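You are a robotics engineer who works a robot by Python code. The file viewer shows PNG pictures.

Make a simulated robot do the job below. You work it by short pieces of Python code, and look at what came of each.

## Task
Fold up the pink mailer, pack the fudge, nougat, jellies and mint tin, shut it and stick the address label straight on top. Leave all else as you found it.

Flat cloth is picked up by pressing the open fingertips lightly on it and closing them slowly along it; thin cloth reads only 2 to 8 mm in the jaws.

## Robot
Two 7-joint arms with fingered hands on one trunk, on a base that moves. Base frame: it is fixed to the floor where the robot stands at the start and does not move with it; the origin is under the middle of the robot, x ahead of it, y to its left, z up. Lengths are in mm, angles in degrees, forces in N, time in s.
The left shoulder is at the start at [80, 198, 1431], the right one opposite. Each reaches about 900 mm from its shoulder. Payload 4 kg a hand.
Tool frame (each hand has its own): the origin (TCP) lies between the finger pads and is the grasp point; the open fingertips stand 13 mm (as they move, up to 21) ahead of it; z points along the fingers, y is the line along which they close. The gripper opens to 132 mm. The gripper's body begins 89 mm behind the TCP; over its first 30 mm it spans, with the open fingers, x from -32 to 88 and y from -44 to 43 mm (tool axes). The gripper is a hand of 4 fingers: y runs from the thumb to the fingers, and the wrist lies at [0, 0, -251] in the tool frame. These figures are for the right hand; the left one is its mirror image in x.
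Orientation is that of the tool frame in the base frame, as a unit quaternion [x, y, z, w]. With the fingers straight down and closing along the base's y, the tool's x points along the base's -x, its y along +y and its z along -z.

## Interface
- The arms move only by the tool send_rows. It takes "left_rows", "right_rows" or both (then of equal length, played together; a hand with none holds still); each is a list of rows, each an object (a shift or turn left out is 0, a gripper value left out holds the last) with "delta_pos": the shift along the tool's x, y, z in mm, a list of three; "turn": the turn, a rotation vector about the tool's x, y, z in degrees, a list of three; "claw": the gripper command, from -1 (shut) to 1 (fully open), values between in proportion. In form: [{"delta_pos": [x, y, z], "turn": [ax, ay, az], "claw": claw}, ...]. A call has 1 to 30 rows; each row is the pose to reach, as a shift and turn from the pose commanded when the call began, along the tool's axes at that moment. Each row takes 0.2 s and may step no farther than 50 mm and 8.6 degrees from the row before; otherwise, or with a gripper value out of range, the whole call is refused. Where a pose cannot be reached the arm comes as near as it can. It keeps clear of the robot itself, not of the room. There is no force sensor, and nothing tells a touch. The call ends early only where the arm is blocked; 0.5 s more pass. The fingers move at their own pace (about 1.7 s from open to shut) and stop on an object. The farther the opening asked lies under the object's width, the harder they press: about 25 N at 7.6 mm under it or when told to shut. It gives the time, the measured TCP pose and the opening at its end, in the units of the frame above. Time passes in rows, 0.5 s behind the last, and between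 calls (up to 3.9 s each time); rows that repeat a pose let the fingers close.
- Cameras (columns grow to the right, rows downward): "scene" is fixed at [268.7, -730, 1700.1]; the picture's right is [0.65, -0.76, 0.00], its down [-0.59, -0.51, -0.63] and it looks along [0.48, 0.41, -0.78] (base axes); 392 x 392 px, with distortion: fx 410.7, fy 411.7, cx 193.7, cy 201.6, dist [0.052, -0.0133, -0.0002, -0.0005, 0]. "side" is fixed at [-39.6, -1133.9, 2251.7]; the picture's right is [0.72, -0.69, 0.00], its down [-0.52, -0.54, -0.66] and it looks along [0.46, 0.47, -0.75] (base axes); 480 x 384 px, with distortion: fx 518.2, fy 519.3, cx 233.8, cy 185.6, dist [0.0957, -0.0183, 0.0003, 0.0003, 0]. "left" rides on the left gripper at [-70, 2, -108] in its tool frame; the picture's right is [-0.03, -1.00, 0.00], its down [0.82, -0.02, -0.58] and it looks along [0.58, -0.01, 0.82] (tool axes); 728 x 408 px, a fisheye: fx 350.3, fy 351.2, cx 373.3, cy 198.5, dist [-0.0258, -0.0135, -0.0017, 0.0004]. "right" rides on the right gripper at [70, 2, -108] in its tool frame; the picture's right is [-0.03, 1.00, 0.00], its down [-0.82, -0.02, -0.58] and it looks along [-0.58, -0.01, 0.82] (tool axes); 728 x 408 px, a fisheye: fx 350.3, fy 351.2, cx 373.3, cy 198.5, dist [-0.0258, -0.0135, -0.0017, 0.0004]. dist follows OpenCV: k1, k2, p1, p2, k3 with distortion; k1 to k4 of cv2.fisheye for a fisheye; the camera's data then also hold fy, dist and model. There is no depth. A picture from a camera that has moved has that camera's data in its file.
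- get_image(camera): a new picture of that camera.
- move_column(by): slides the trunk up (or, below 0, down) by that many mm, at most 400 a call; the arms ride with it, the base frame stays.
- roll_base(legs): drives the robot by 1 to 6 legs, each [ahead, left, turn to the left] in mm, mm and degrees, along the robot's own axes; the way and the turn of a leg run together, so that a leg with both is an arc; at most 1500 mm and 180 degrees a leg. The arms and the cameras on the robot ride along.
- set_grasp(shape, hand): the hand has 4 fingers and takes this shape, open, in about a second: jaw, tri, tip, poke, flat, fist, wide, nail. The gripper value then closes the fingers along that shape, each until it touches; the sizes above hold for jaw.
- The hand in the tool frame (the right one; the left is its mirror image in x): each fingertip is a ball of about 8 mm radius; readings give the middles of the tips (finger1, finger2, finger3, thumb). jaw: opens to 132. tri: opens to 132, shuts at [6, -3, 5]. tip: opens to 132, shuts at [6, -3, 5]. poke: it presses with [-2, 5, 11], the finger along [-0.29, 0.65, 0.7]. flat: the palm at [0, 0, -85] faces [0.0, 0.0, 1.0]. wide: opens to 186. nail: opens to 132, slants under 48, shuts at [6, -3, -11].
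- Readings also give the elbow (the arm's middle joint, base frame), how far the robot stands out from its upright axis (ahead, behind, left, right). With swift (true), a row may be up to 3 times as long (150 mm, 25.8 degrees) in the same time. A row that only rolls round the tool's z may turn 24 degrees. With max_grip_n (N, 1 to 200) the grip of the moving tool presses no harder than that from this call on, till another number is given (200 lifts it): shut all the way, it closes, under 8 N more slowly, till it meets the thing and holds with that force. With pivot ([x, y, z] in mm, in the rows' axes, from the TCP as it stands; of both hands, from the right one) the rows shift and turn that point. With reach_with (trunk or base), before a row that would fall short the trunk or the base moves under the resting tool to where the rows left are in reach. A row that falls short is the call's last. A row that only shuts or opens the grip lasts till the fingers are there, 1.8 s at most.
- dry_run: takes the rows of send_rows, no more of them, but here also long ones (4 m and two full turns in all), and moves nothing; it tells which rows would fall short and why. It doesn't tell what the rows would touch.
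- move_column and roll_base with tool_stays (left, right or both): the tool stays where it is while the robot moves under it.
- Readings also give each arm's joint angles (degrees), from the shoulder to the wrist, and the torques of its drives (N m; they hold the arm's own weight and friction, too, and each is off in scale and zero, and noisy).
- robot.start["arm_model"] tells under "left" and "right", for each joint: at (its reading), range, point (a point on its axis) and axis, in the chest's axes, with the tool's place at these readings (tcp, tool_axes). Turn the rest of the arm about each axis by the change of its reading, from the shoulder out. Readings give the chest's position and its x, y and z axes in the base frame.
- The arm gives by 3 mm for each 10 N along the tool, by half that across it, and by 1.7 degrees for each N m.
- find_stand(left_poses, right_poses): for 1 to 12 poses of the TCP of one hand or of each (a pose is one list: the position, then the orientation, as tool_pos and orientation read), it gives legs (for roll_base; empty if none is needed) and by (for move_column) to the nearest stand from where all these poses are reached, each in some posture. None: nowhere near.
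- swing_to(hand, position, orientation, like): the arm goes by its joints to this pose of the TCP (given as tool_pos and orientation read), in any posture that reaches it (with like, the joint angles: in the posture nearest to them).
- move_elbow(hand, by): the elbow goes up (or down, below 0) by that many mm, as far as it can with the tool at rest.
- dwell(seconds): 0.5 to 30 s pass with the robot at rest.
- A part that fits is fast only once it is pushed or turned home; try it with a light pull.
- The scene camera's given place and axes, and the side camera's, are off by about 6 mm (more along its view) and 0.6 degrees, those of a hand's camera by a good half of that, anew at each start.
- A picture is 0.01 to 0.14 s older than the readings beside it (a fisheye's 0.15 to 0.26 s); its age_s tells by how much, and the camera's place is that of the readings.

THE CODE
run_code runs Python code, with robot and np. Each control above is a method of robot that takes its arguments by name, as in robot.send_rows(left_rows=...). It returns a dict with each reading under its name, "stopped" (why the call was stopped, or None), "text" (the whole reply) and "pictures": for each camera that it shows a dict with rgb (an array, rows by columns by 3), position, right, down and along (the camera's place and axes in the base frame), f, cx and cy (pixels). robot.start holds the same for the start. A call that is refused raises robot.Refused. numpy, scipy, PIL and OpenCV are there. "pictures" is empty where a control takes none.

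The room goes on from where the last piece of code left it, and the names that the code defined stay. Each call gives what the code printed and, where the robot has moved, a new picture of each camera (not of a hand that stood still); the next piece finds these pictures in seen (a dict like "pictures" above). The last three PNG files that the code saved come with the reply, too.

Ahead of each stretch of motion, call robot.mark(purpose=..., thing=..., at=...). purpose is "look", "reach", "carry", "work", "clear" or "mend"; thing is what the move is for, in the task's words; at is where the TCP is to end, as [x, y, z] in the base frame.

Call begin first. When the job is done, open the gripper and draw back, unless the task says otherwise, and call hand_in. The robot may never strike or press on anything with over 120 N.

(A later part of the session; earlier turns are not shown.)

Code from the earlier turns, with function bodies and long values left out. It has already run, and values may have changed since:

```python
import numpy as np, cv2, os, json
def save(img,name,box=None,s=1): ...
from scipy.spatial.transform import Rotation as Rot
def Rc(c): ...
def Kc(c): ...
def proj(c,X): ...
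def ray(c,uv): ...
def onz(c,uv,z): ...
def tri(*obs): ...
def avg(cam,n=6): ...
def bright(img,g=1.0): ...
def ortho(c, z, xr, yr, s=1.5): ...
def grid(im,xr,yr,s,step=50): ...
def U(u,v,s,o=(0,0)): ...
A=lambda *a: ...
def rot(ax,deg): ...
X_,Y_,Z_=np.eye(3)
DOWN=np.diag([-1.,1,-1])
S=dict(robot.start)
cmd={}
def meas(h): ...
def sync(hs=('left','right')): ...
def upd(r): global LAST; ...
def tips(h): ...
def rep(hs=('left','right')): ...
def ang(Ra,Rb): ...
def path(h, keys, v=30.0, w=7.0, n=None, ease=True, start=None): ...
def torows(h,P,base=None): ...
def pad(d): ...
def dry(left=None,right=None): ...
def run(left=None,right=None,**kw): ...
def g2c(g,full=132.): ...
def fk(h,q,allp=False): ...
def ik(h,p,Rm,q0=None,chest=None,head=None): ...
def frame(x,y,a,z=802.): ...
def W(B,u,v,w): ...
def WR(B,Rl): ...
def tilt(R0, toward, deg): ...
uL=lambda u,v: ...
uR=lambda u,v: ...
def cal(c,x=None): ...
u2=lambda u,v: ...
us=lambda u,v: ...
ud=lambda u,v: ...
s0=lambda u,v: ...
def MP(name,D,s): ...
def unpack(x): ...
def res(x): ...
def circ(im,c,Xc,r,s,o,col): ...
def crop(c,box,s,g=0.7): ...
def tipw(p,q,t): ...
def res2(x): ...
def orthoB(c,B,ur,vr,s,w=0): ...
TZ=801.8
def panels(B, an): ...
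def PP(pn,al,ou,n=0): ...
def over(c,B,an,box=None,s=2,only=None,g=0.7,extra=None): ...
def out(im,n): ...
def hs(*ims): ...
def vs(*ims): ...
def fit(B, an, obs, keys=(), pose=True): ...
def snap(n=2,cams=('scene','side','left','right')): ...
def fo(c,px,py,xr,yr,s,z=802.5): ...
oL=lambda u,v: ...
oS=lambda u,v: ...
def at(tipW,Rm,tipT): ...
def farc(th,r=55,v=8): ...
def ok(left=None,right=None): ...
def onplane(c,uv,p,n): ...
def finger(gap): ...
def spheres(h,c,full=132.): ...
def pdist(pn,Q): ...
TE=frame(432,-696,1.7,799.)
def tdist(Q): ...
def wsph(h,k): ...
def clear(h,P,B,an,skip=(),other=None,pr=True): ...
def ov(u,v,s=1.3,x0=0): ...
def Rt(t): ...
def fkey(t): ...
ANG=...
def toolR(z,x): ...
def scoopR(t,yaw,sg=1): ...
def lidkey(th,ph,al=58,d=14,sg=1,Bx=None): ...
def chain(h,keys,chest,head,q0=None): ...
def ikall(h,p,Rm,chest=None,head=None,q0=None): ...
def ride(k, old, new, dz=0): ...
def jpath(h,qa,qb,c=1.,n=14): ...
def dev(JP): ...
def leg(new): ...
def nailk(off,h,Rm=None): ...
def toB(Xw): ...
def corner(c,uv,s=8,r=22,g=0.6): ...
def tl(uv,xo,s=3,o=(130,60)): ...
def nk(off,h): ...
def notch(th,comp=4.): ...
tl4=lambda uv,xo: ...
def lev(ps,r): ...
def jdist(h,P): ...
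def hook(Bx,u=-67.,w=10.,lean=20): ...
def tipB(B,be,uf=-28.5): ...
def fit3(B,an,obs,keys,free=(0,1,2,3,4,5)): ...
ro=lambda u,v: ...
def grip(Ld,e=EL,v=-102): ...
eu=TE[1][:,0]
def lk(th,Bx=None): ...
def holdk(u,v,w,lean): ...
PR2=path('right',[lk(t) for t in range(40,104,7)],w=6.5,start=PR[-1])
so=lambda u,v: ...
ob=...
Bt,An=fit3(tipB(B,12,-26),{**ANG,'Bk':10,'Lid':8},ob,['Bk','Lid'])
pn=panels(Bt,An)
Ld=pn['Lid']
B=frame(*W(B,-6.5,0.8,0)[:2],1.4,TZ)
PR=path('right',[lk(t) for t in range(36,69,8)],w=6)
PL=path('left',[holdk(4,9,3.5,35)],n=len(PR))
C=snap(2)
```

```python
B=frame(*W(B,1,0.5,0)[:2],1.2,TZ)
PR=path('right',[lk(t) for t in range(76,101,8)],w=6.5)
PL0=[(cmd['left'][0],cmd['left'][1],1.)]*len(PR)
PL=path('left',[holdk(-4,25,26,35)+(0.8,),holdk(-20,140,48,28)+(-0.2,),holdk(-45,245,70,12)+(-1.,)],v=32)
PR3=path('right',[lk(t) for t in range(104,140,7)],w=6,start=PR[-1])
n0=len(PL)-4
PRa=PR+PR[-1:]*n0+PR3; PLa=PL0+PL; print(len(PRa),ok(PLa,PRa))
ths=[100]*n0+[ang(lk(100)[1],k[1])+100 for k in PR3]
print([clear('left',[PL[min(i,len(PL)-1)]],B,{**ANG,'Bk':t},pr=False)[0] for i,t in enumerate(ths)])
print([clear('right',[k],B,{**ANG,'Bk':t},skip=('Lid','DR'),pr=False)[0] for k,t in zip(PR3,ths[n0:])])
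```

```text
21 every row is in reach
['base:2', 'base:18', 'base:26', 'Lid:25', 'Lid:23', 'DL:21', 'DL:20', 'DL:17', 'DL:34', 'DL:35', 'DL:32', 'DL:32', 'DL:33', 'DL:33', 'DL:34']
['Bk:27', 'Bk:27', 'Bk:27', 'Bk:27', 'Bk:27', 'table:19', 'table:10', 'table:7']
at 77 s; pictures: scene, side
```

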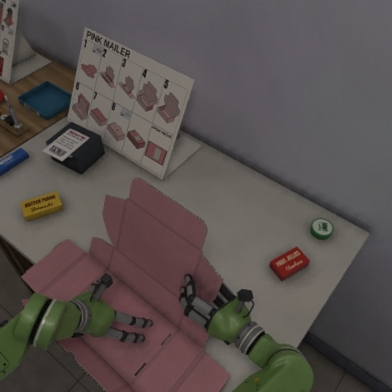

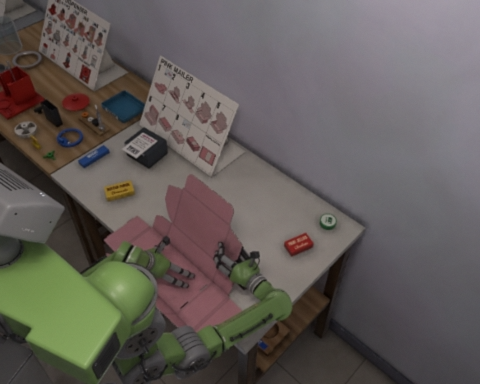

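```python
def lk2(th):
    p,Rm,c=lk(th); e=np.interp(th,[104,138],[0,7]); tp=p+Rm@A(0,0,5); Rn_=Rm@rot(X_,e)
    if (p-Rn_[:,2]*251)[2]<(p-Rm[:,2]*251)[2]-0.01: Rn_=Rm@rot(X_,-e)
    return (tp-Rn_@A(0,0,5),Rn_,c)
PR3=path('right',[lk2(t) for t in (104,112,120,128,137)],w=6,start=PR[-1])
PRa=PR+PR[-1:]*n0+PR3; t=ok(PLa,PRa); print(t)
print([clear('right',[k],B,{**ANG,'Bk':137},skip=('Lid','DR','Tk','Bk','BR'),pr=False)[0] for k in PR3])
if t.startswith('every'):
    robot.mark(purpose='work',thing="pink mailer's back wall",at=PR3[-1][0].round().tolist())
    run(PLa,PRa); rep(); C=snap(2); ANG['Bk']=137
    out(hs(over(C['left'],B,ANG,s=1.3),over(C['right'],B,ANG,s=1.3)),'a.png')
    out(over(C['scene'],B,ANG,(0,170,290,392),3.5),'b.png')
```

```text
every row is in reach
['table:60', 'table:55', 'table:51', 'table:46', 'table:42', 'table:37', 'table:32', 'table:31']
left p [ 407.9 -106.6  881.4] err [-0.7  1.3  1. ] rot err [ 0.  -0.2 -0.2] gap 0.1 jaw q [   5.1    1.3   20.4  102.   125.9  147.2 -171. ] tq [0.86, 8.89, 5.85, 3.81, 0.32, -0.07, 0.12]
   tips(tool) [[-18.4, 6.4, 5.7], [17.9, 7.3, 6.3], [18.4, -6.8, 7.3], [-18.2, -10.8, 6.2]]
right p [ 429.  -455.2  887.9] err [-0.5 -0.1 -1.1] rot err [ 0.  -0.6  0. ] gap 0.3 jaw q [  33.4  -20.9   28.9   71.7  135.1 -132.1  -10.2] tq [1.41, 3.5, 6.62, 5.78, 0.18, 0.25, 0.07]
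   tips(tool) [[18.2, 5.6, 4.7], [-17.8, 6.8, 4.8], [-17.7, -6.1, 4.7], [18.7, -6.4, 5.4]]
clock 82.2 base [9.4, -479.5, 19.9] chest [8.9, -481.0, 1300.1]
at 82 s; pictures: scene, right, left, side, a.png, b.png
```

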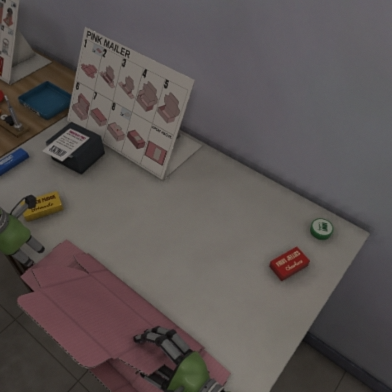

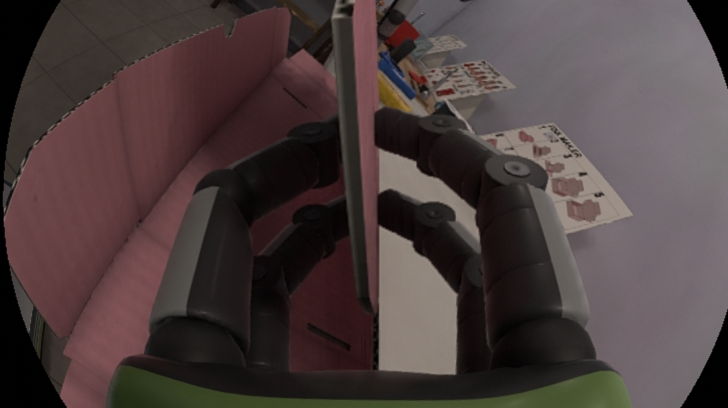

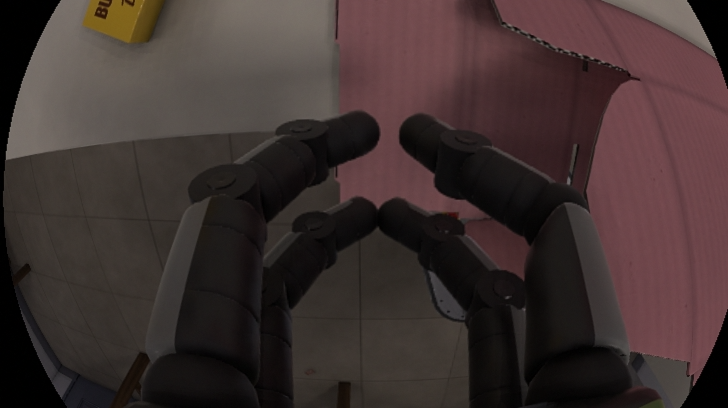

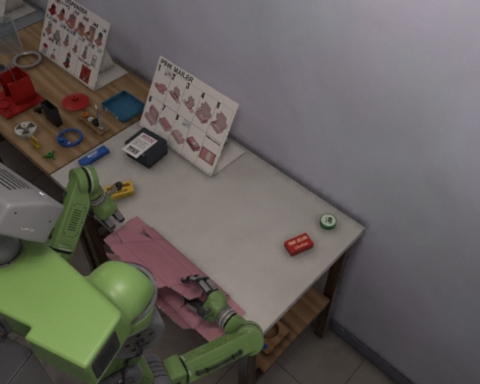

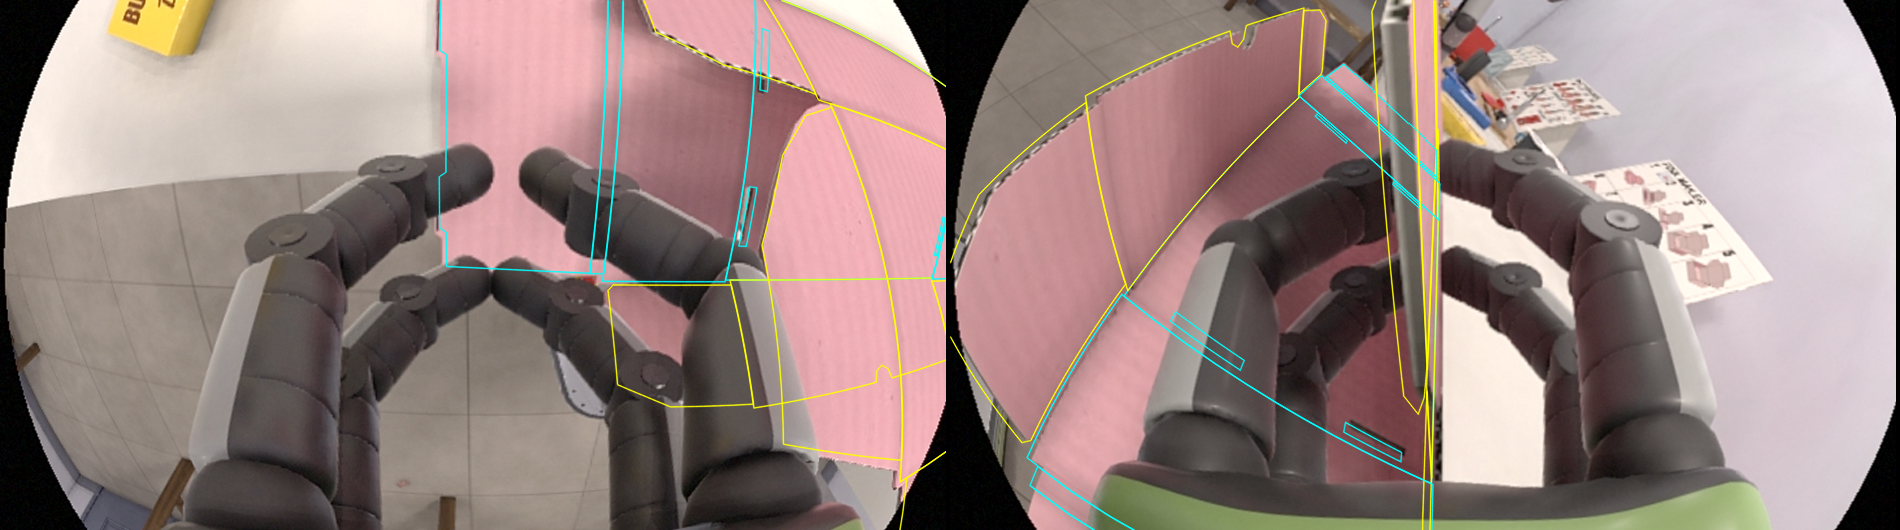

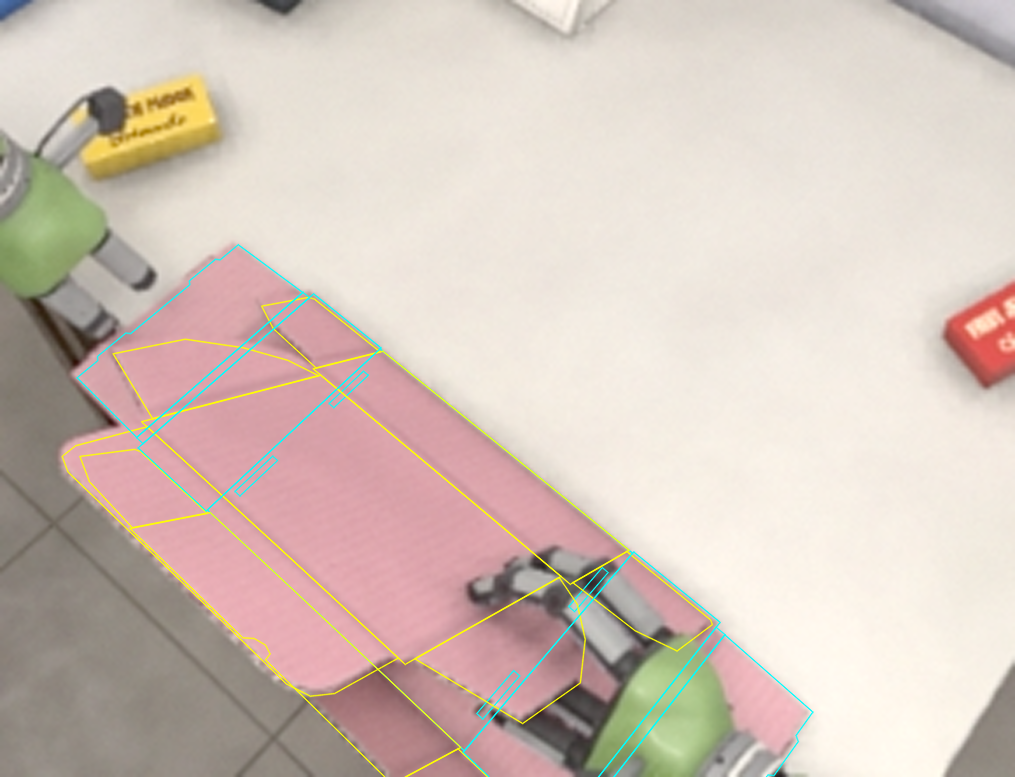

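```python
STAND=(-30,-350,0); now=tuple(S['robot x, y, heading'])
def sideR(sg,t,yaw=0,cam='top',Bx=None):
    # hand from side sg (+1 left, -1 right) pointing inward, t degrees from straight down
    h='left' if sg>0 else 'right'; z=A(0,-sg*np.sin(np.radians(t)),-np.cos(np.radians(t)))
    c={'top':A(0,-sg*np.cos(np.radians(t)),np.sin(np.radians(t))),'near':-X_,'far':X_}[cam]
    return WR(Bx or B,rot(Z_,yaw)@toolR(z,c*(1 if h=='right' else -1)))
kE=(W(B,110,255,115),sideR(1,55))
ksw=ride(kE,now,STAND,0); sols=ikall('left',*ksw); print(ksw[0],[s[0].round() for s in sols])
qT=[s for s in sols if s[0][5]<0][0][0]
JP=jpath('left',np.array(S['left_joint angles']),qT,c=-1.); print(dev(JP),np.array([k[0] for k in JP]).round().tolist()); clear('left',JP,B,ANG)
```

```text
[465.  -43.4 916.8] [array([  28.,   36.,   40.,    3.,   97., -132.,   23.])]
(349, 996) [[406.0, -109.0, 884.0], [419.0, -5.0, 887.0], [435.0, 86.0, 917.0], [460.0, 158.0, 964.0], [494.0, 204.0, 1018.0], [536.0, 223.0, 1069.0], [583.0, 216.0, 1106.0], [627.0, 188.0, 1123.0], [660.0, 144.0, 1116.0], [673.0, 92.0, 1089.0], [660.0, 40.0, 1047.0], [619.0, -4.0, 998.0], [552.0, -33.0, 952.0], [465.0, -43.0, 917.0]]
left DL:32 table:69 table:95 table:140 DL:171 DL:184 DL:199 DL:214 table:213 table:209 table:205 table:169 table:125 table:92
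at 82 s; pictures: none, as the robot has not moved
```

```python
PR=path('right',[lk2(t) for t in (128,120,112,104,95,86,77,68)],w=7)
PR+=[(lk(66)[0],lk(66)[1],g2c(g)) for g in(15,35,60,60)]
print(ok(None,PR))
robot.mark(purpose='clear',thing="pink mailer's lid",at=PR[-1][0].round().tolist())
run(right=PR,max_grip_n=200); rep(['right']); C=snap(2); ANG['Bk']=64
out(hs(over(C['left'],B,ANG,s=1.3),over(C['right'],B,ANG,s=1.3)),'a.png')
out(over(C['scene'],B,ANG,(0,140,290,392),3.5),'b.png')
```

```text
every row is in reach
right p [ 571.8 -450.9  915.5] err [-1.2  1.2 -1.3] rot err [-0.3 -0.5  0.3] gap 59.3 jaw q [  29.    -2.8   33.9   51.2  125.1 -115.9   53.8] tq [0.63, 9.82, 9.82, 6.73, 1.22, 0.54, -0.07]
   tips(tool) [[17.8, 37.3, 5.1], [-17.3, 38.2, 4.9], [-17.9, -37.9, 5.3], [17.7, -37.6, 6.4]]
clock 86.7 base [9.4, -479.5, 19.9] chest [10.4, -479.4, 1299.4]
at 87 s; pictures: scene, right, side, a.png, b.png
```

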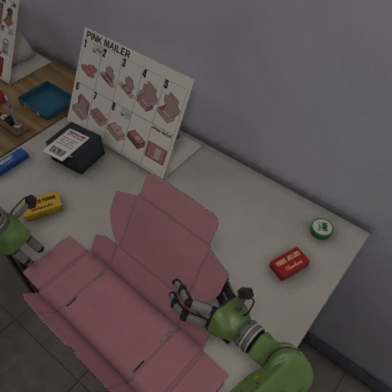

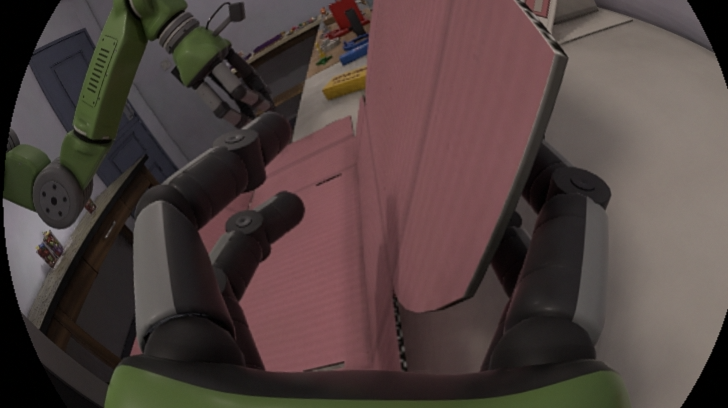

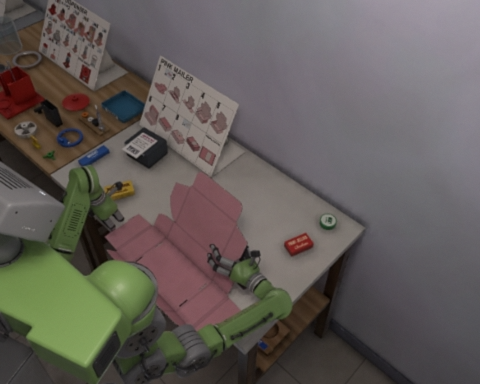

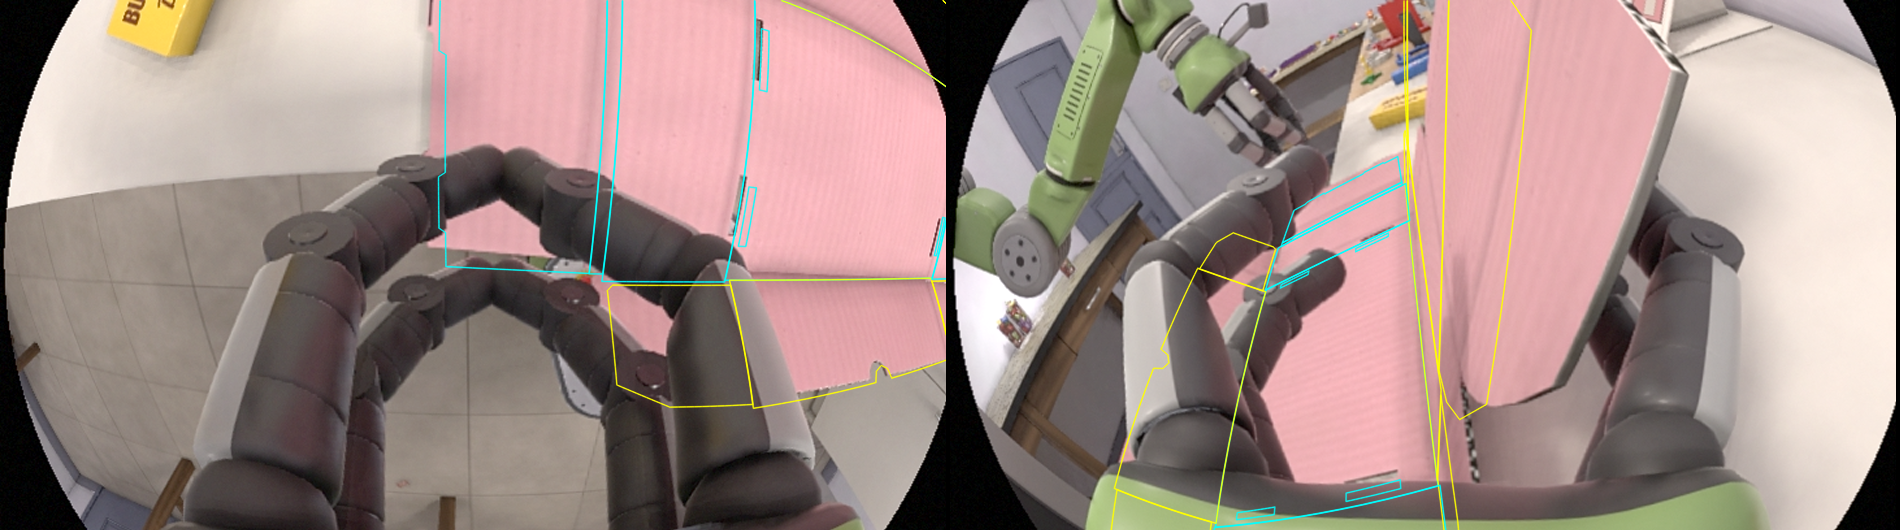

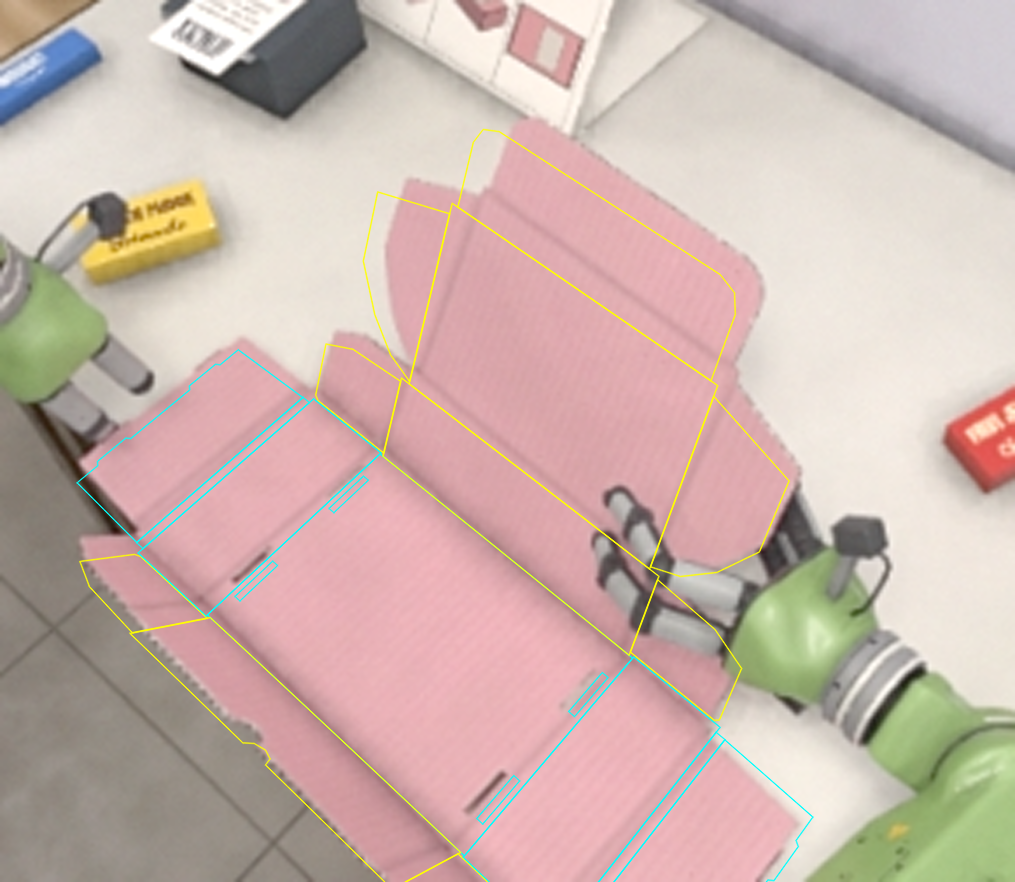

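```python
so=lambda u,v:U(u,v,3.5,(0,140))
ob=[(C['scene'],so(408,179),'DL',121,61.5),(C['scene'],so(488,190),'Lid',107.5,148),(C['scene'],so(735,368),'Lid',-107.5,148),(C['scene'],so(801,470),'DR',121,61.5),
 (C['scene'],so(470,811),'base',-111.5,-57),(C['scene'],so(505,773),'base',-111.5,-25),(C['scene'],so(235,582),'base',111.5,-57),(C['scene'],so(266,554),'base',111.5,-25),(C['scene'],so(335,332),'BL',53,72),(C['scene'],so(243,338),'IL',71,69),(C['scene'],so(79,462),'IL',-71,69),(C['scene'],so(83,537),'FL',53,72),(C['scene'],so(800,820),'IR',71,69),
 (C['left'],ov(759,20),'base',111.5,57),(C['left'],ov(758,81),'base',111.5,25),(C['left'],ov(743,176),'base',111.5,-25),(C['left'],ov(427,248),'IL',-71,69),(C['left'],ov(880,366),'F',0,60.5),
 (C['right'],ov(1675,70,x0=950),'DR',121,61.5),(C['right'],ov(1557,384,x0=950),'DR',65,61.5),(C['right'],ov(1462,380,x0=950),'Bk',-115,70),(C['right'],ov(1397,472,x0=950),'base',-111.5,57)]
Bt,An=fit3(B,{**ANG,'Bk':60,'Lid':-5},ob,['Bk','Lid','F'])
pn=panels(Bt,An); Ld=pn['Lid']; print('tilt',np.degrees(np.arcsin(Bt[1][2,0])),'lid',np.degrees(np.arcsin(Ld[2][2])),toB(Bt[0]))
print((tips('right')-Ld[0])@Ld[3])
out(hs(over(C['right'],Bt,An,s=1.3),over(C['scene'],Bt,An,(0,140,290,392),3)),'a.png')
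```

```text
fit [ 1.4  7.3  1.3 -0.3  1.6 -1.6] {'Bk': 57.7, 'Lid': 1.9, 'F': 54.1} res [0.8 2.2 0.7 1.  1.  1.  0.7 2.  0.5 0.5 0.8 0.9 0.6 3.3 4.  1.  1.8 0.6 1.2 1.2 2.5 1.8]
tilt -1.6216148085649802 lid 57.9109540728353 [1.6 7.3 1.3]
[-16.  -22.2  52.7  57.7]
at 87 s; pictures: a.png
```

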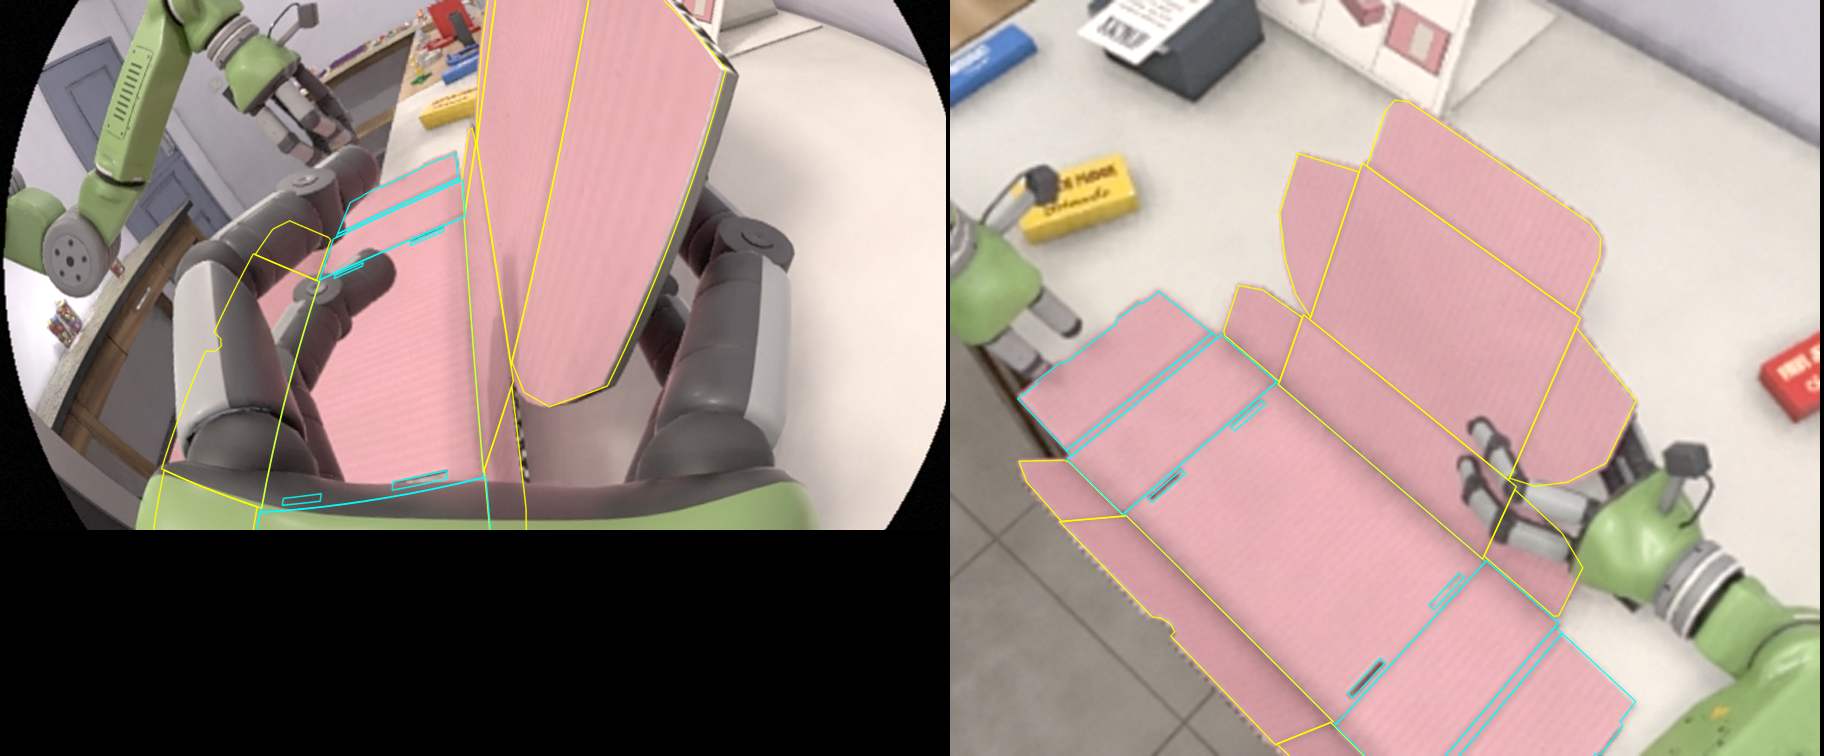

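```python
B=frame(Bt[0][0],Bt[0][1],-0.4,TZ); ANG.update(Bk=57,Lid=1,F=54)
STAND=(-30,-320,0); chS=A(STAND[0]+2,STAND[1],1299)
sync()
kL=(W(B,25,170,150),sideR(1,48))
sols=ikall('left',*kL,chS,0,q0=A(0,0,0,0,0,0,0)); print([s[0].round() for s in sols]); qT=[s for s in sols if s[0][5]<0][0][0]
def jpath2(h,qa,qb,ch,hd,c=1.,n=14):
    Ra=rot(Z_,hd); return [(ch+Ra@fk(h,qa+(qb-qa)*t)[0],Ra@fk(h,qa+(qb-qa)*t)[1],c) for t in np.linspace(0,1,n)]
for qi in [A(15,-18,15,115,122,50,-125),A(15,-20,20,112,125,30,-110),A(12,-20,20,110,130,70,-135)]:
    JP=jpath2('left',qi,qT,chS,0,-1.); ki=jpath('left',qi,qi,n=1)[0]
    PL=path('left',[(ki[0],ki[1],-1.)],v=35,w=8)
    print(qi,ki[0],len(PL),dev(JP),ok(PL)[:90]); print(np.array([k[0] for k in JP[::2]]).round().tolist()); clear('left',JP,B,ANG); clear('left',PL,B,ANG)
```

```text
[array([ 18.,   1.,  44.,  68., 160., 163., 113.]), array([  18.,  -12.,   94.,   10.,   95., -132.,   37.]), array([  18.,   -6.,   61.,   53.,  115., -153.,   66.])]
[  15.  -18.   15.  115.  122.   50. -125.] [ 345.4  112.5 1007.1] 12 (234, 651) every row is in reach
[[490.0, 121.0, 1008.0], [567.0, 92.0, 1079.0], [627.0, 20.0, 1123.0], [658.0, -71.0, 1126.0], [649.0, -152.0, 1090.0], [600.0, -199.0, 1032.0], [518.0, -196.0, 973.0]]
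left FL:171 FL:169 FL:171 FL:177 FL:185 DL:168 DL:147 DL:117 DL:88 Tk:63 DL:40 DL:45 DL:69 BL:105
left IL:65 IL:72 IL:84 IL:100 table:118 table:131 table:144 table:158 table:172 FL:175 FL:168 FL:165
[  15.  -20.   20.  112.  125.   30. -110.] [ 388.6   94.  1070. ] 14 (202, 568) every row is in reach
[[524.0, 89.0, 1071.0], [584.0, 42.0, 1121.0], [628.0, -30.0, 1142.0], [646.0, -109.0, 1128.0], [632.0, -173.0, 1085.0], [586.0, -206.0, 1026.0], [513.0, -196.0, 972.0]]
left FL:174 FL:173 FL:176 FL:182 DL:177 DL:156 DL:130 DL:104 Tk:76 Tk:58 DL:44 DL:52 DL:73 BL:105
left IL:66 IL:74 IL:88 IL:104 IL:122 table:138 table:154 table:169 table:185 FL:193 FL:186 FL:176 FL:170 FL:168
[  12.  -20.   20.  110.  130.   70. -135.] [347.5  71.9 912.4] 9 (273, 734) every row is in reach
[[478.0, 82.0, 913.0], [563.0, 97.0, 1009.0], [630.0, 46.0, 1091.0], [667.0, -46.0, 1127.0], [662.0, -141.0, 1108.0], [610.0, -202.0, 1048.0], [522.0, -201.0, 979.0]]
left table:90 table:131 FL:162 FL:169 FL:178 DL:171 DL:156 DL:131 DL:103 Tk:68 DL:50 DL:45 DL:69 BL:105
left IL:64 IL:66 IL:71 IL:84 table:92 table:98 table:105 table:110 table:112
at 87 s; pictures: scene, side
```

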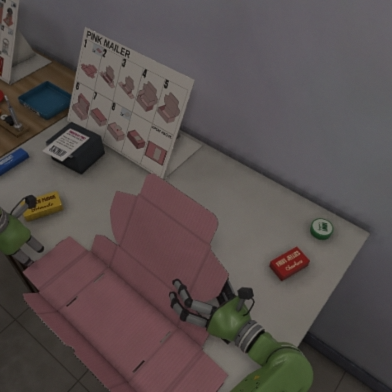

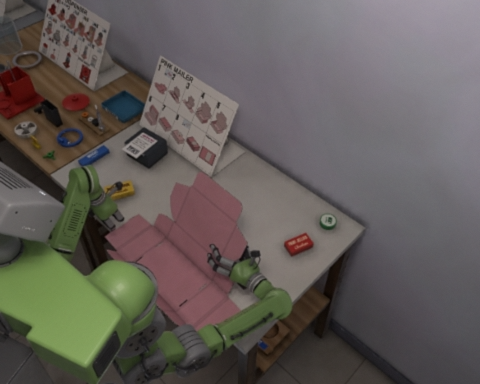

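```python
for h,ps in[('left',[('DIP',ov(411,168),-27),('DIP',ov(576,182),-27),('PIP',ov(309,237),-28)]),('right',[('DIP',ov(1257,181,x0=950),27),('PIP',ov(1706,238,x0=950),28)])]:
    p,Rm=meas(h); c=cal(C[h])
    for nm,uv,xo in ps: print(h,nm,Rm.T@(onplane(c,uv,p+Rm@A(xo,0,0),Rm[:,0])-p))
```

```text
left DIP [-27.   18.3 -13.5]
left DIP [-27.  -17.6 -18.9]
left PIP [-28.   31.4 -44.7]
right DIP [ 27.  -41.7 -12.1]
right PIP [ 28.   57.9 -44.6]
at 87 s; pictures: none, as the robot has not moved
```

```python
def finger(gap):
    ty=gap/2+8; tip=A(ty,5); dy=np.interp(gap,[0,60,132],[10,4,-2]); dip=A(ty+dy,np.interp(gap,[0,60,132],[-16,-16,-19])); pip=A(np.interp(gap,[0,60,132],[33,56,61]),np.interp(gap,[0,60,132],[-45,-45,-51])); m=A(33,-98)
    o=[]
    for a,b,n,r0,r1 in[(tip,dip,5,8,9),(dip,pip,6,9.5,10.5),(pip,m,7,11,12)]:
        for t in np.arange(n)/n: o.append((*(a+(b-a)*t),r0+(r1-r0)*t))
    return o
def touch(h,Rm,c,pn,ref,dirn,dmax=90):
    # slide the hand along -dirn from far off until a finger meets the panel
    s=spheres(h,c); Q0=s[:,:3]@Rm.T; d=dmax
    for _ in range(60):
        ds=pdist(pn,ref+dirn*d+Q0)-s[:,3]; g=ds.min()
        if g<0.15 or d<-40: break
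        d-=g
    q=ref+dirn*d+Q0[ds.argmin()]-pn[0]
    return ref+dirn*d,(round(q@pn[1]),round(q@pn[2]))
def earpath(h,ear,phis,Rm,r0=44,s0=(52,56),show=True):
    K=[];inf=[]
    for ph in phis:
        an={**ANG,ear:max(ph,-40)}; pn=panels(B,an)[ear]; Rq=Rm(ph) if callable(Rm) else Rm
        p,ct=touch(h,Rq,-1,pn,PP(pn,np.interp(ph,[0,140],r0) if np.ndim(r0) else r0,np.interp(ph,[0,140],s0)),-pn[3])
        K.append((p,Rq,-1.)); inf.append('%d%s%s'%(ph,ct,clear(h,K[-1:],B,an,skip=(ear,),pr=False)[0]))
    if show: print(ear,' '.join(inf))
    return K
Re=sideR(-1,72)
PH=[-12,0,20,40,60,80,100,120,135,148]
KB=earpath('right','BR',PH,Re,r0=(48,34)); print(np.array([toB(k[0]) for k in KB]).round().tolist())
KF=earpath('right','FR',PH,Re,r0=(48,34)); print(np.array([toB(k[0]) for k in KF]).round().tolist())
for q0,_,_ in ikall('right',*KB[0][:2],chS,0,q0=np.zeros(7)):
    if q0[5]<0:
        for q,e,pts in chain('right',[k[:2] for k in(KB[0],KB[-1],KF[0],KF[4],KF[-1])],chS,0,q0): print(q.round(),round(e,1))
```

```text
BR -12(56, 79)table:-16 0(56, 80)table:-8 20(55, 76)table:7 40(53, 55)SR:17 60(51, 62)SR:27 80(49, 67)SR:34 100(55, 58)Bk:34 120(53, 62)Bk:27 135(23, 43)Bk:21 148(23, 46)Bk:14
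[[163.0, -153.0, 1.0], [143.0, -167.0, 14.0], [114.0, -176.0, 31.0], [90.0, -174.0, 43.0], [72.0, -165.0, 53.0], [57.0, -147.0, 60.0], [49.0, -126.0, 63.0], [48.0, -103.0, 61.0], [49.0, -91.0, 59.0], [53.0, -80.0, 56.0]]
FR -12(54, 79)SR:42 0(54, 80)IR:27 20(53, 76)IR:16 40(52, 55)SR:17 60(50, 62)SR:27 80(48, 68)SR:35 100(55, 59)F:34 120(26, 40)F:27 135(24, 43)F:22 148(24, 46)F:15
[[-163.0, -153.0, -4.0], [-144.0, -167.0, 10.0], [-116.0, -176.0, 28.0], [-93.0, -174.0, 43.0], [-75.0, -166.0, 53.0], [-60.0, -148.0, 61.0], [-52.0, -125.0, 65.0], [-51.0, -103.0, 63.0], [-52.0, -91.0, 60.0], [-55.0, -81.0, 57.0]]
at 87 s; pictures: none, as the robot has not moved
```

```python
def earpath(h,ear,phis,Rm,wv=(36,52,46),s0=(56,46,54),show=True):
    K=[];inf=[]
    for ph in phis:
        an={**ANG,ear:ph}; pn=panels(B,an)[ear]; Rq=Rm(ph) if callable(Rm) else Rm
        w=np.interp(ph,[0,90,145],wv); s_=np.interp(ph,[0,90,145],s0); r=(w+B[0][2]-pn[0][2]-s_*pn[2][2])/pn[1][2]
        m=-pn[3].copy(); m[2]=0; m/=np.linalg.norm(m)
        p,ct=touch(h,Rq,-1,pn,PP(pn,r,s_),m)
        K.append((p,Rq,-1.)); inf.append('%d%s%s'%(ph,ct,clear(h,K[-1:],B,an,skip=(ear,),pr=False)[0]))
    if show: print(ear,' '.join(inf))
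    return K
Re=sideR(-1,45,cam='near')
KB=earpath('right','BR',PH,Re); print(np.array([toB(k[0]) for k in KB]).round().tolist())
KF=earpath('right','FR',PH,Re); print(np.array([toB(k[0]) for k in KF]).round().tolist())
for q0,_,_ in ikall('right',*KB[0][:2],chS,0,q0=np.zeros(7)):
    if q0[5]<0:
        for q,e,pts in chain('right',[k[:2] for k in(KB[0],KB[-1],KF[0],KF[4],KF[-1])],chS,0,q0): print(q.round(),round(e,1))
```

```text
BR -12(72, 44)DR:5 0(68, 51)DR:12 20(62, 64)DR:19 40(55, 75)SR:26 60(38, 71)SR:29 80(24, 63)Bk:28 100(40, 34)Bk:25 120(35, 39)Bk:25 135(33, 44)Bk:25 148(34, 50)Bk:21
[[148.0, -161.0, 36.0], [140.0, -171.0, 36.0], [118.0, -182.0, 40.0], [92.0, -181.0, 43.0], [68.0, -165.0, 47.0], [57.0, -146.0, 50.0], [51.0, -129.0, 51.0], [45.0, -114.0, 49.0], [44.0, -100.0, 47.0], [48.0, -88.0, 46.0]]
FR -12(71, 43)F:33 0(70, 51)F:40 20(63, 65)SR:31 40(54, 76)SR:26 60(35, 72)SR:29 80(21, 62)F:29 100(39, 35)F:25 120(34, 39)F:25 135(33, 44)F:24 148(34, 49)F:21
[[-151.0, -161.0, 36.0], [-143.0, -171.0, 36.0], [-120.0, -183.0, 40.0], [-93.0, -182.0, 43.0], [-70.0, -165.0, 47.0], [-59.0, -145.0, 50.0], [-53.0, -129.0, 51.0], [-47.0, -114.0, 49.0], [-46.0, -101.0, 47.0], [-50.0, -88.0, 46.0]]
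[  17.   46.   21.    3.   76. -106.  -82.] 0.0
[  12.   -6.   68.   24.   83. -117.  -62.] 0.0
[  35.  -54.   90.   47.   91. -139.  -67.] 0.0
[  28.  -33.   83.   36.   92. -136.  -62.] 0.0
[  15.  -35.   81.   41.   86. -123.  -60.] 0.0
at 87 s; pictures: none, as the robot has not moved
```

```python
STAND=(-25,-520,0)
Rh=WR(B,DOWN)
p0,R0=cmd['right']; Re55=sideR(-1,55,cam='near')
def slerp(Ra,Rb,t): return Rot.from_rotvec(Rot.from_matrix(Rb@Ra.T).as_rotvec()*t).as_matrix()@Ra
PR=path('right',[(p0+A(3,-50,0),R0,0.0),(p0+A(4,-100,0),slerp(R0,Re55,0.05),-0.3),(W(B,150,-235,85),Re55,-1.)],v=30,w=8.3)
PL=path('left',[(W(B,0,150,85),WR(B,tilt(DOWN,X_,5))),(W(B,25,45,35),Rh)],n=len(PR))
t=ok(PL,PR); print(len(PR),t); clear('right',PR,B,ANG,other=PL); clear('left',PL,B,ANG)
```

```text
21 every row is in reach
right DR:8 DR:10 DR:13 DR:12 DR:25 DR:26 DR:28 DR:30 DR:32 DR:34 DR:36 DR:38 DR:40 DR:42 DR:43 DR:45 DR:47 DR:50 DR:53 BR:54 BR:54
left IL:63 IL:65 FL:65 FL:67 TL:68 SL:69 SL:70 SL:70 SL:70 SL:70 SL:69 base:67 base:64 base:59 base:54 base:49 base:42 base:35 base:28 base:24 base:22
at 87 s; pictures: scene, side
```

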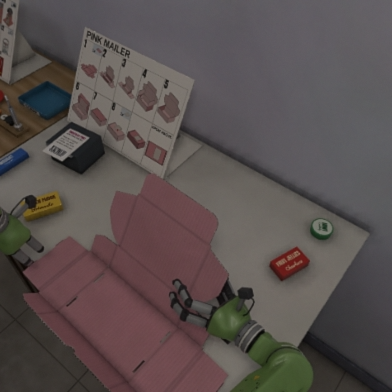

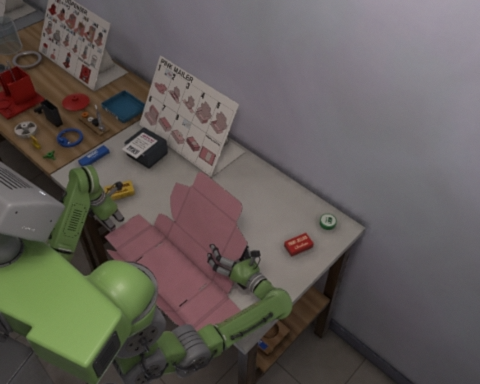

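```python
robot.mark(purpose='reach',thing="pink mailer's right back ear",at=PR[-1][0].round().tolist())
if run(PL,PR):
    r=upd(robot.roll_base(legs=[leg(STAND)],tool_stays='both')); print([l for l in r['text'].split('\n') if 'reach' in l or 'stop' in l or 'short' in l])
sync(); rep(); C=snap(2)
out(hs(over(C['left'],B,ANG,s=1.3),over(C['right'],B,ANG,s=1.3)),'a.png')
out(over(C['scene'],B,ANG,(0,140,290,392),3),'b.png')
```

```text
[]
left p [ 469.  -299.7  837.2] err [0. 0. 0.] rot err [0. 0. 0.] gap 0.1 jaw q [   3.    -3.2   38.    75.3  124.4  142.3 -149.2] tq [0.69, 9.24, 7.15, 3.9, 0.16, -0.03, 0.1]
   tips(tool) [[-18.3, 4.4, 4.8], [17.8, 5.5, 4.8], [18.0, -4.0, 5.1], [-18.5, -4.8, 4.2]]
right p [ 594.2 -579.9  886.5] err [0. 0. 0.] rot err [0. 0. 0.] gap 0.1 jaw q [   7.6   37.8   -0.1   53.8   95.4 -118.9  -52.2] tq [0.82, 15.57, 10.53, 7.19, 1.04, 0.56, -0.04]
   tips(tool) [[17.7, 4.6, 4.3], [-17.5, 5.5, 4.6], [-17.9, -5.3, 4.0], [18.2, -4.6, 4.0]]
clock 95.0 base [-25.9, -521.4, 0.3] chest [-23.5, -520.1, 1302.9]
at 95 s; pictures: scene, right, left, side, a.png, b.png
```

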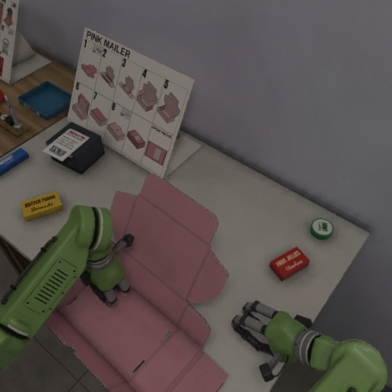

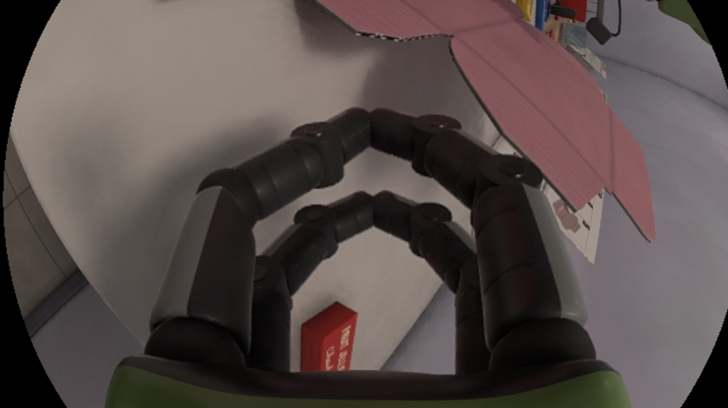

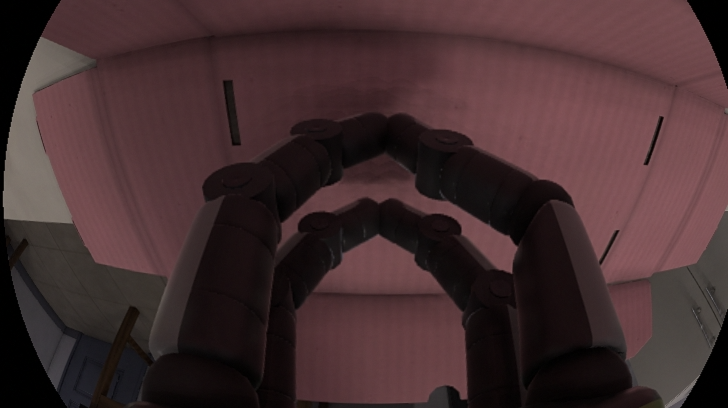

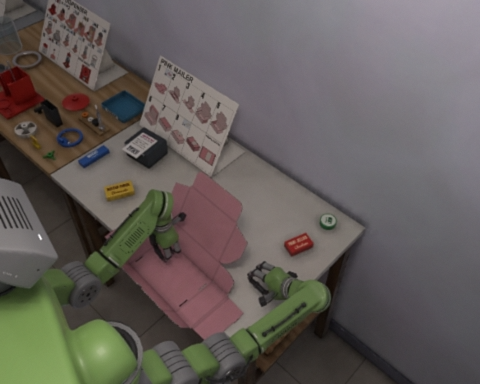

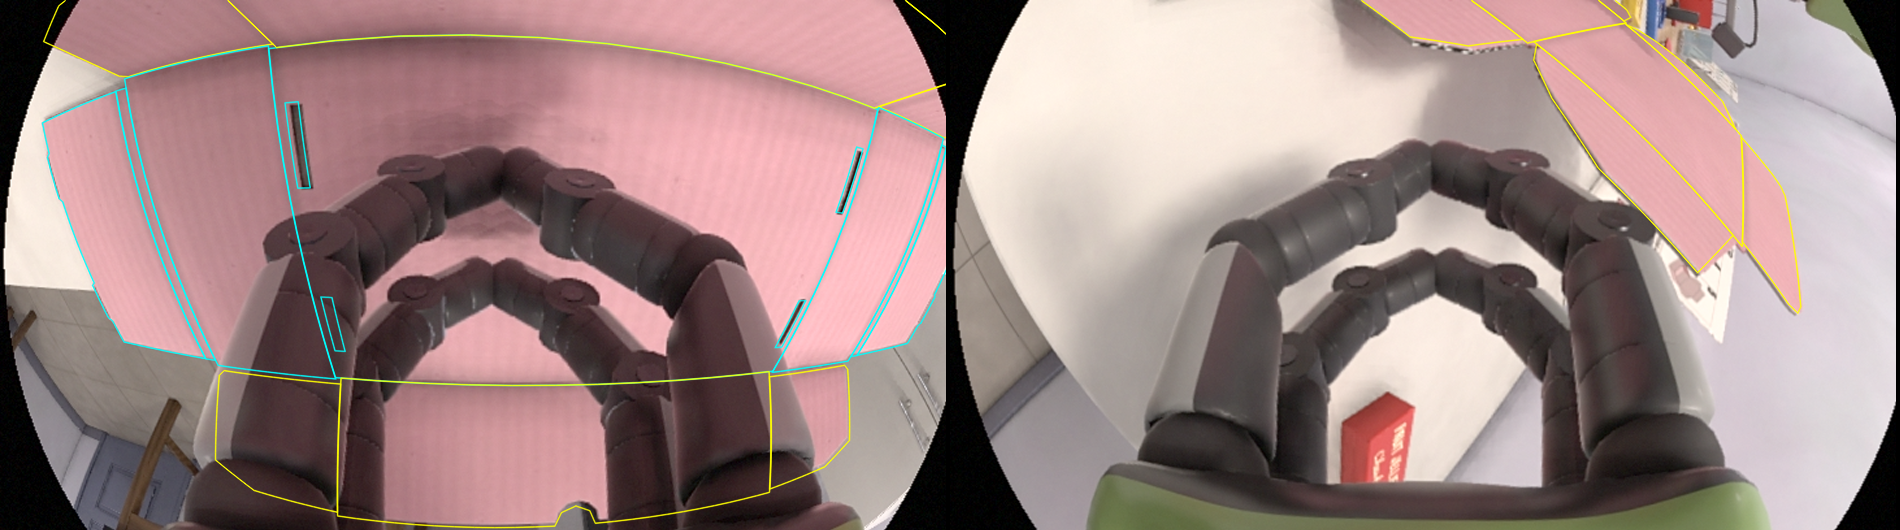

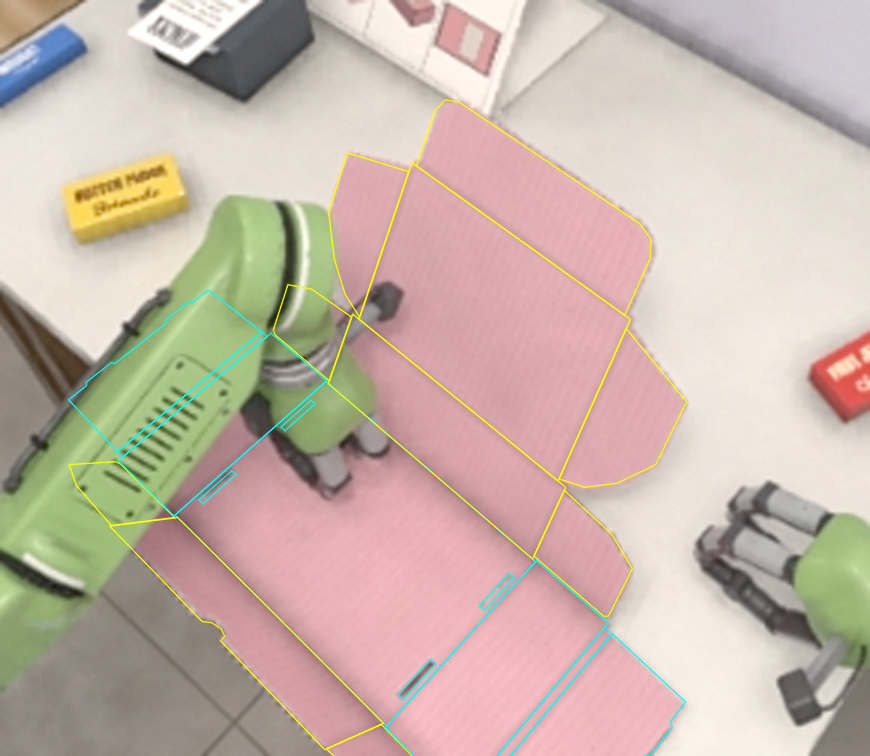

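```python
Rph=lambda ph: sideR(-1,np.interp(ph,[0,60],[55,45]),cam='near')
KB=earpath('right','BR',[-8,5,20,40,60,80,100,120,135,150],Rph)
PR=path('right',[(KB[0][0]+WR(B,A(3,-25,8)),KB[0][1])]+KB,v=20)
PRb=path('right',[KB[7],KB[5],(KB[4][0]+WR(B,A(-8,-10,8)),KB[4][1])],v=22,start=PR[-1])
PL=path('left',[(W(B,25,45,8),Rh)],v=10)
t=ok(PL,PR+PRb); print(len(PR),len(PRb),t); clear('right',PR[:6],B,ANG); clear('right',PR,B,ANG,skip=('BR',),other=PL)
if t.startswith('every'):
    robot.mark(purpose='work',thing="pink mailer's right back ear",at=PR[-1][0].round().tolist())
    run(PL,PR+PRb); rep(); C=snap(2); ANG['BR']=70
    out(hs(over(C['left'],B,ANG,s=1.3),over(C['right'],B,ANG,s=1.3)),'a.png')
    out(over(C['scene'],B,ANG,(100,240,260,392),5),'b.png')
```

```text
BR -8(72, 49)DR:17 5(66, 57)DR:20 20(59, 64)DR:25 40(54, 76)SR:26 60(38, 71)SR:29 80(24, 63)Bk:28 100(40, 34)Bk:25 120(35, 39)Bk:25 135(33, 44)Bk:25 150(35, 50)Bk:20
16 6 every row is in reach
right BR:50 BR:41 BR:26 BR:15 BR:9 BR:3
right DR:54 DR:52 table:43 table:33 DR:24 DR:18 DR:22 SR:26 SR:26 SR:29 Bk:31 Bk:27 Bk:25 Bk:25 Bk:22 Bk:20
left p [ 468.9 -299.9  817.7] err [-0.   0.2  7.9] rot err [ 0.1 -0.   0.1] gap 0.1 jaw q [   3.    -1.5   33.7   75.   128.4  136.7 -145.1] tq [0.41, 4.92, 2.9, 1.33, 0.63, -0.11, 0.14]
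   tips(tool) [[-18.3, 4.4, 4.8], [17.8, 5.5, 4.8], [18.0, -4.0, 5.1], [-18.5, -4.8, 4.2]]
right p [ 501.1 -520.8  856.3] err [-1.3 -0.6 -0.2] rot err [-0.2 -0.1  0.3] gap 0.1 jaw q [  -2.2   13.7   10.6   78.8   86.3 -120.2  -37.9] tq [0.82, 12.25, 9.39, 6.98, 0.93, 0.55, -0.09]
   tips(tool) [[17.7, 4.6, 4.3], [-17.5, 5.5, 4.6], [-17.9, -5.3, 4.0], [18.2, -4.6, 4.0]]
clock 100.5 base [-25.8, -521.4, 0.3] chest [-24.5, -520.5, 1303.5]
at 101 s; pictures: scene, right, left, side, a.png, b.png
```

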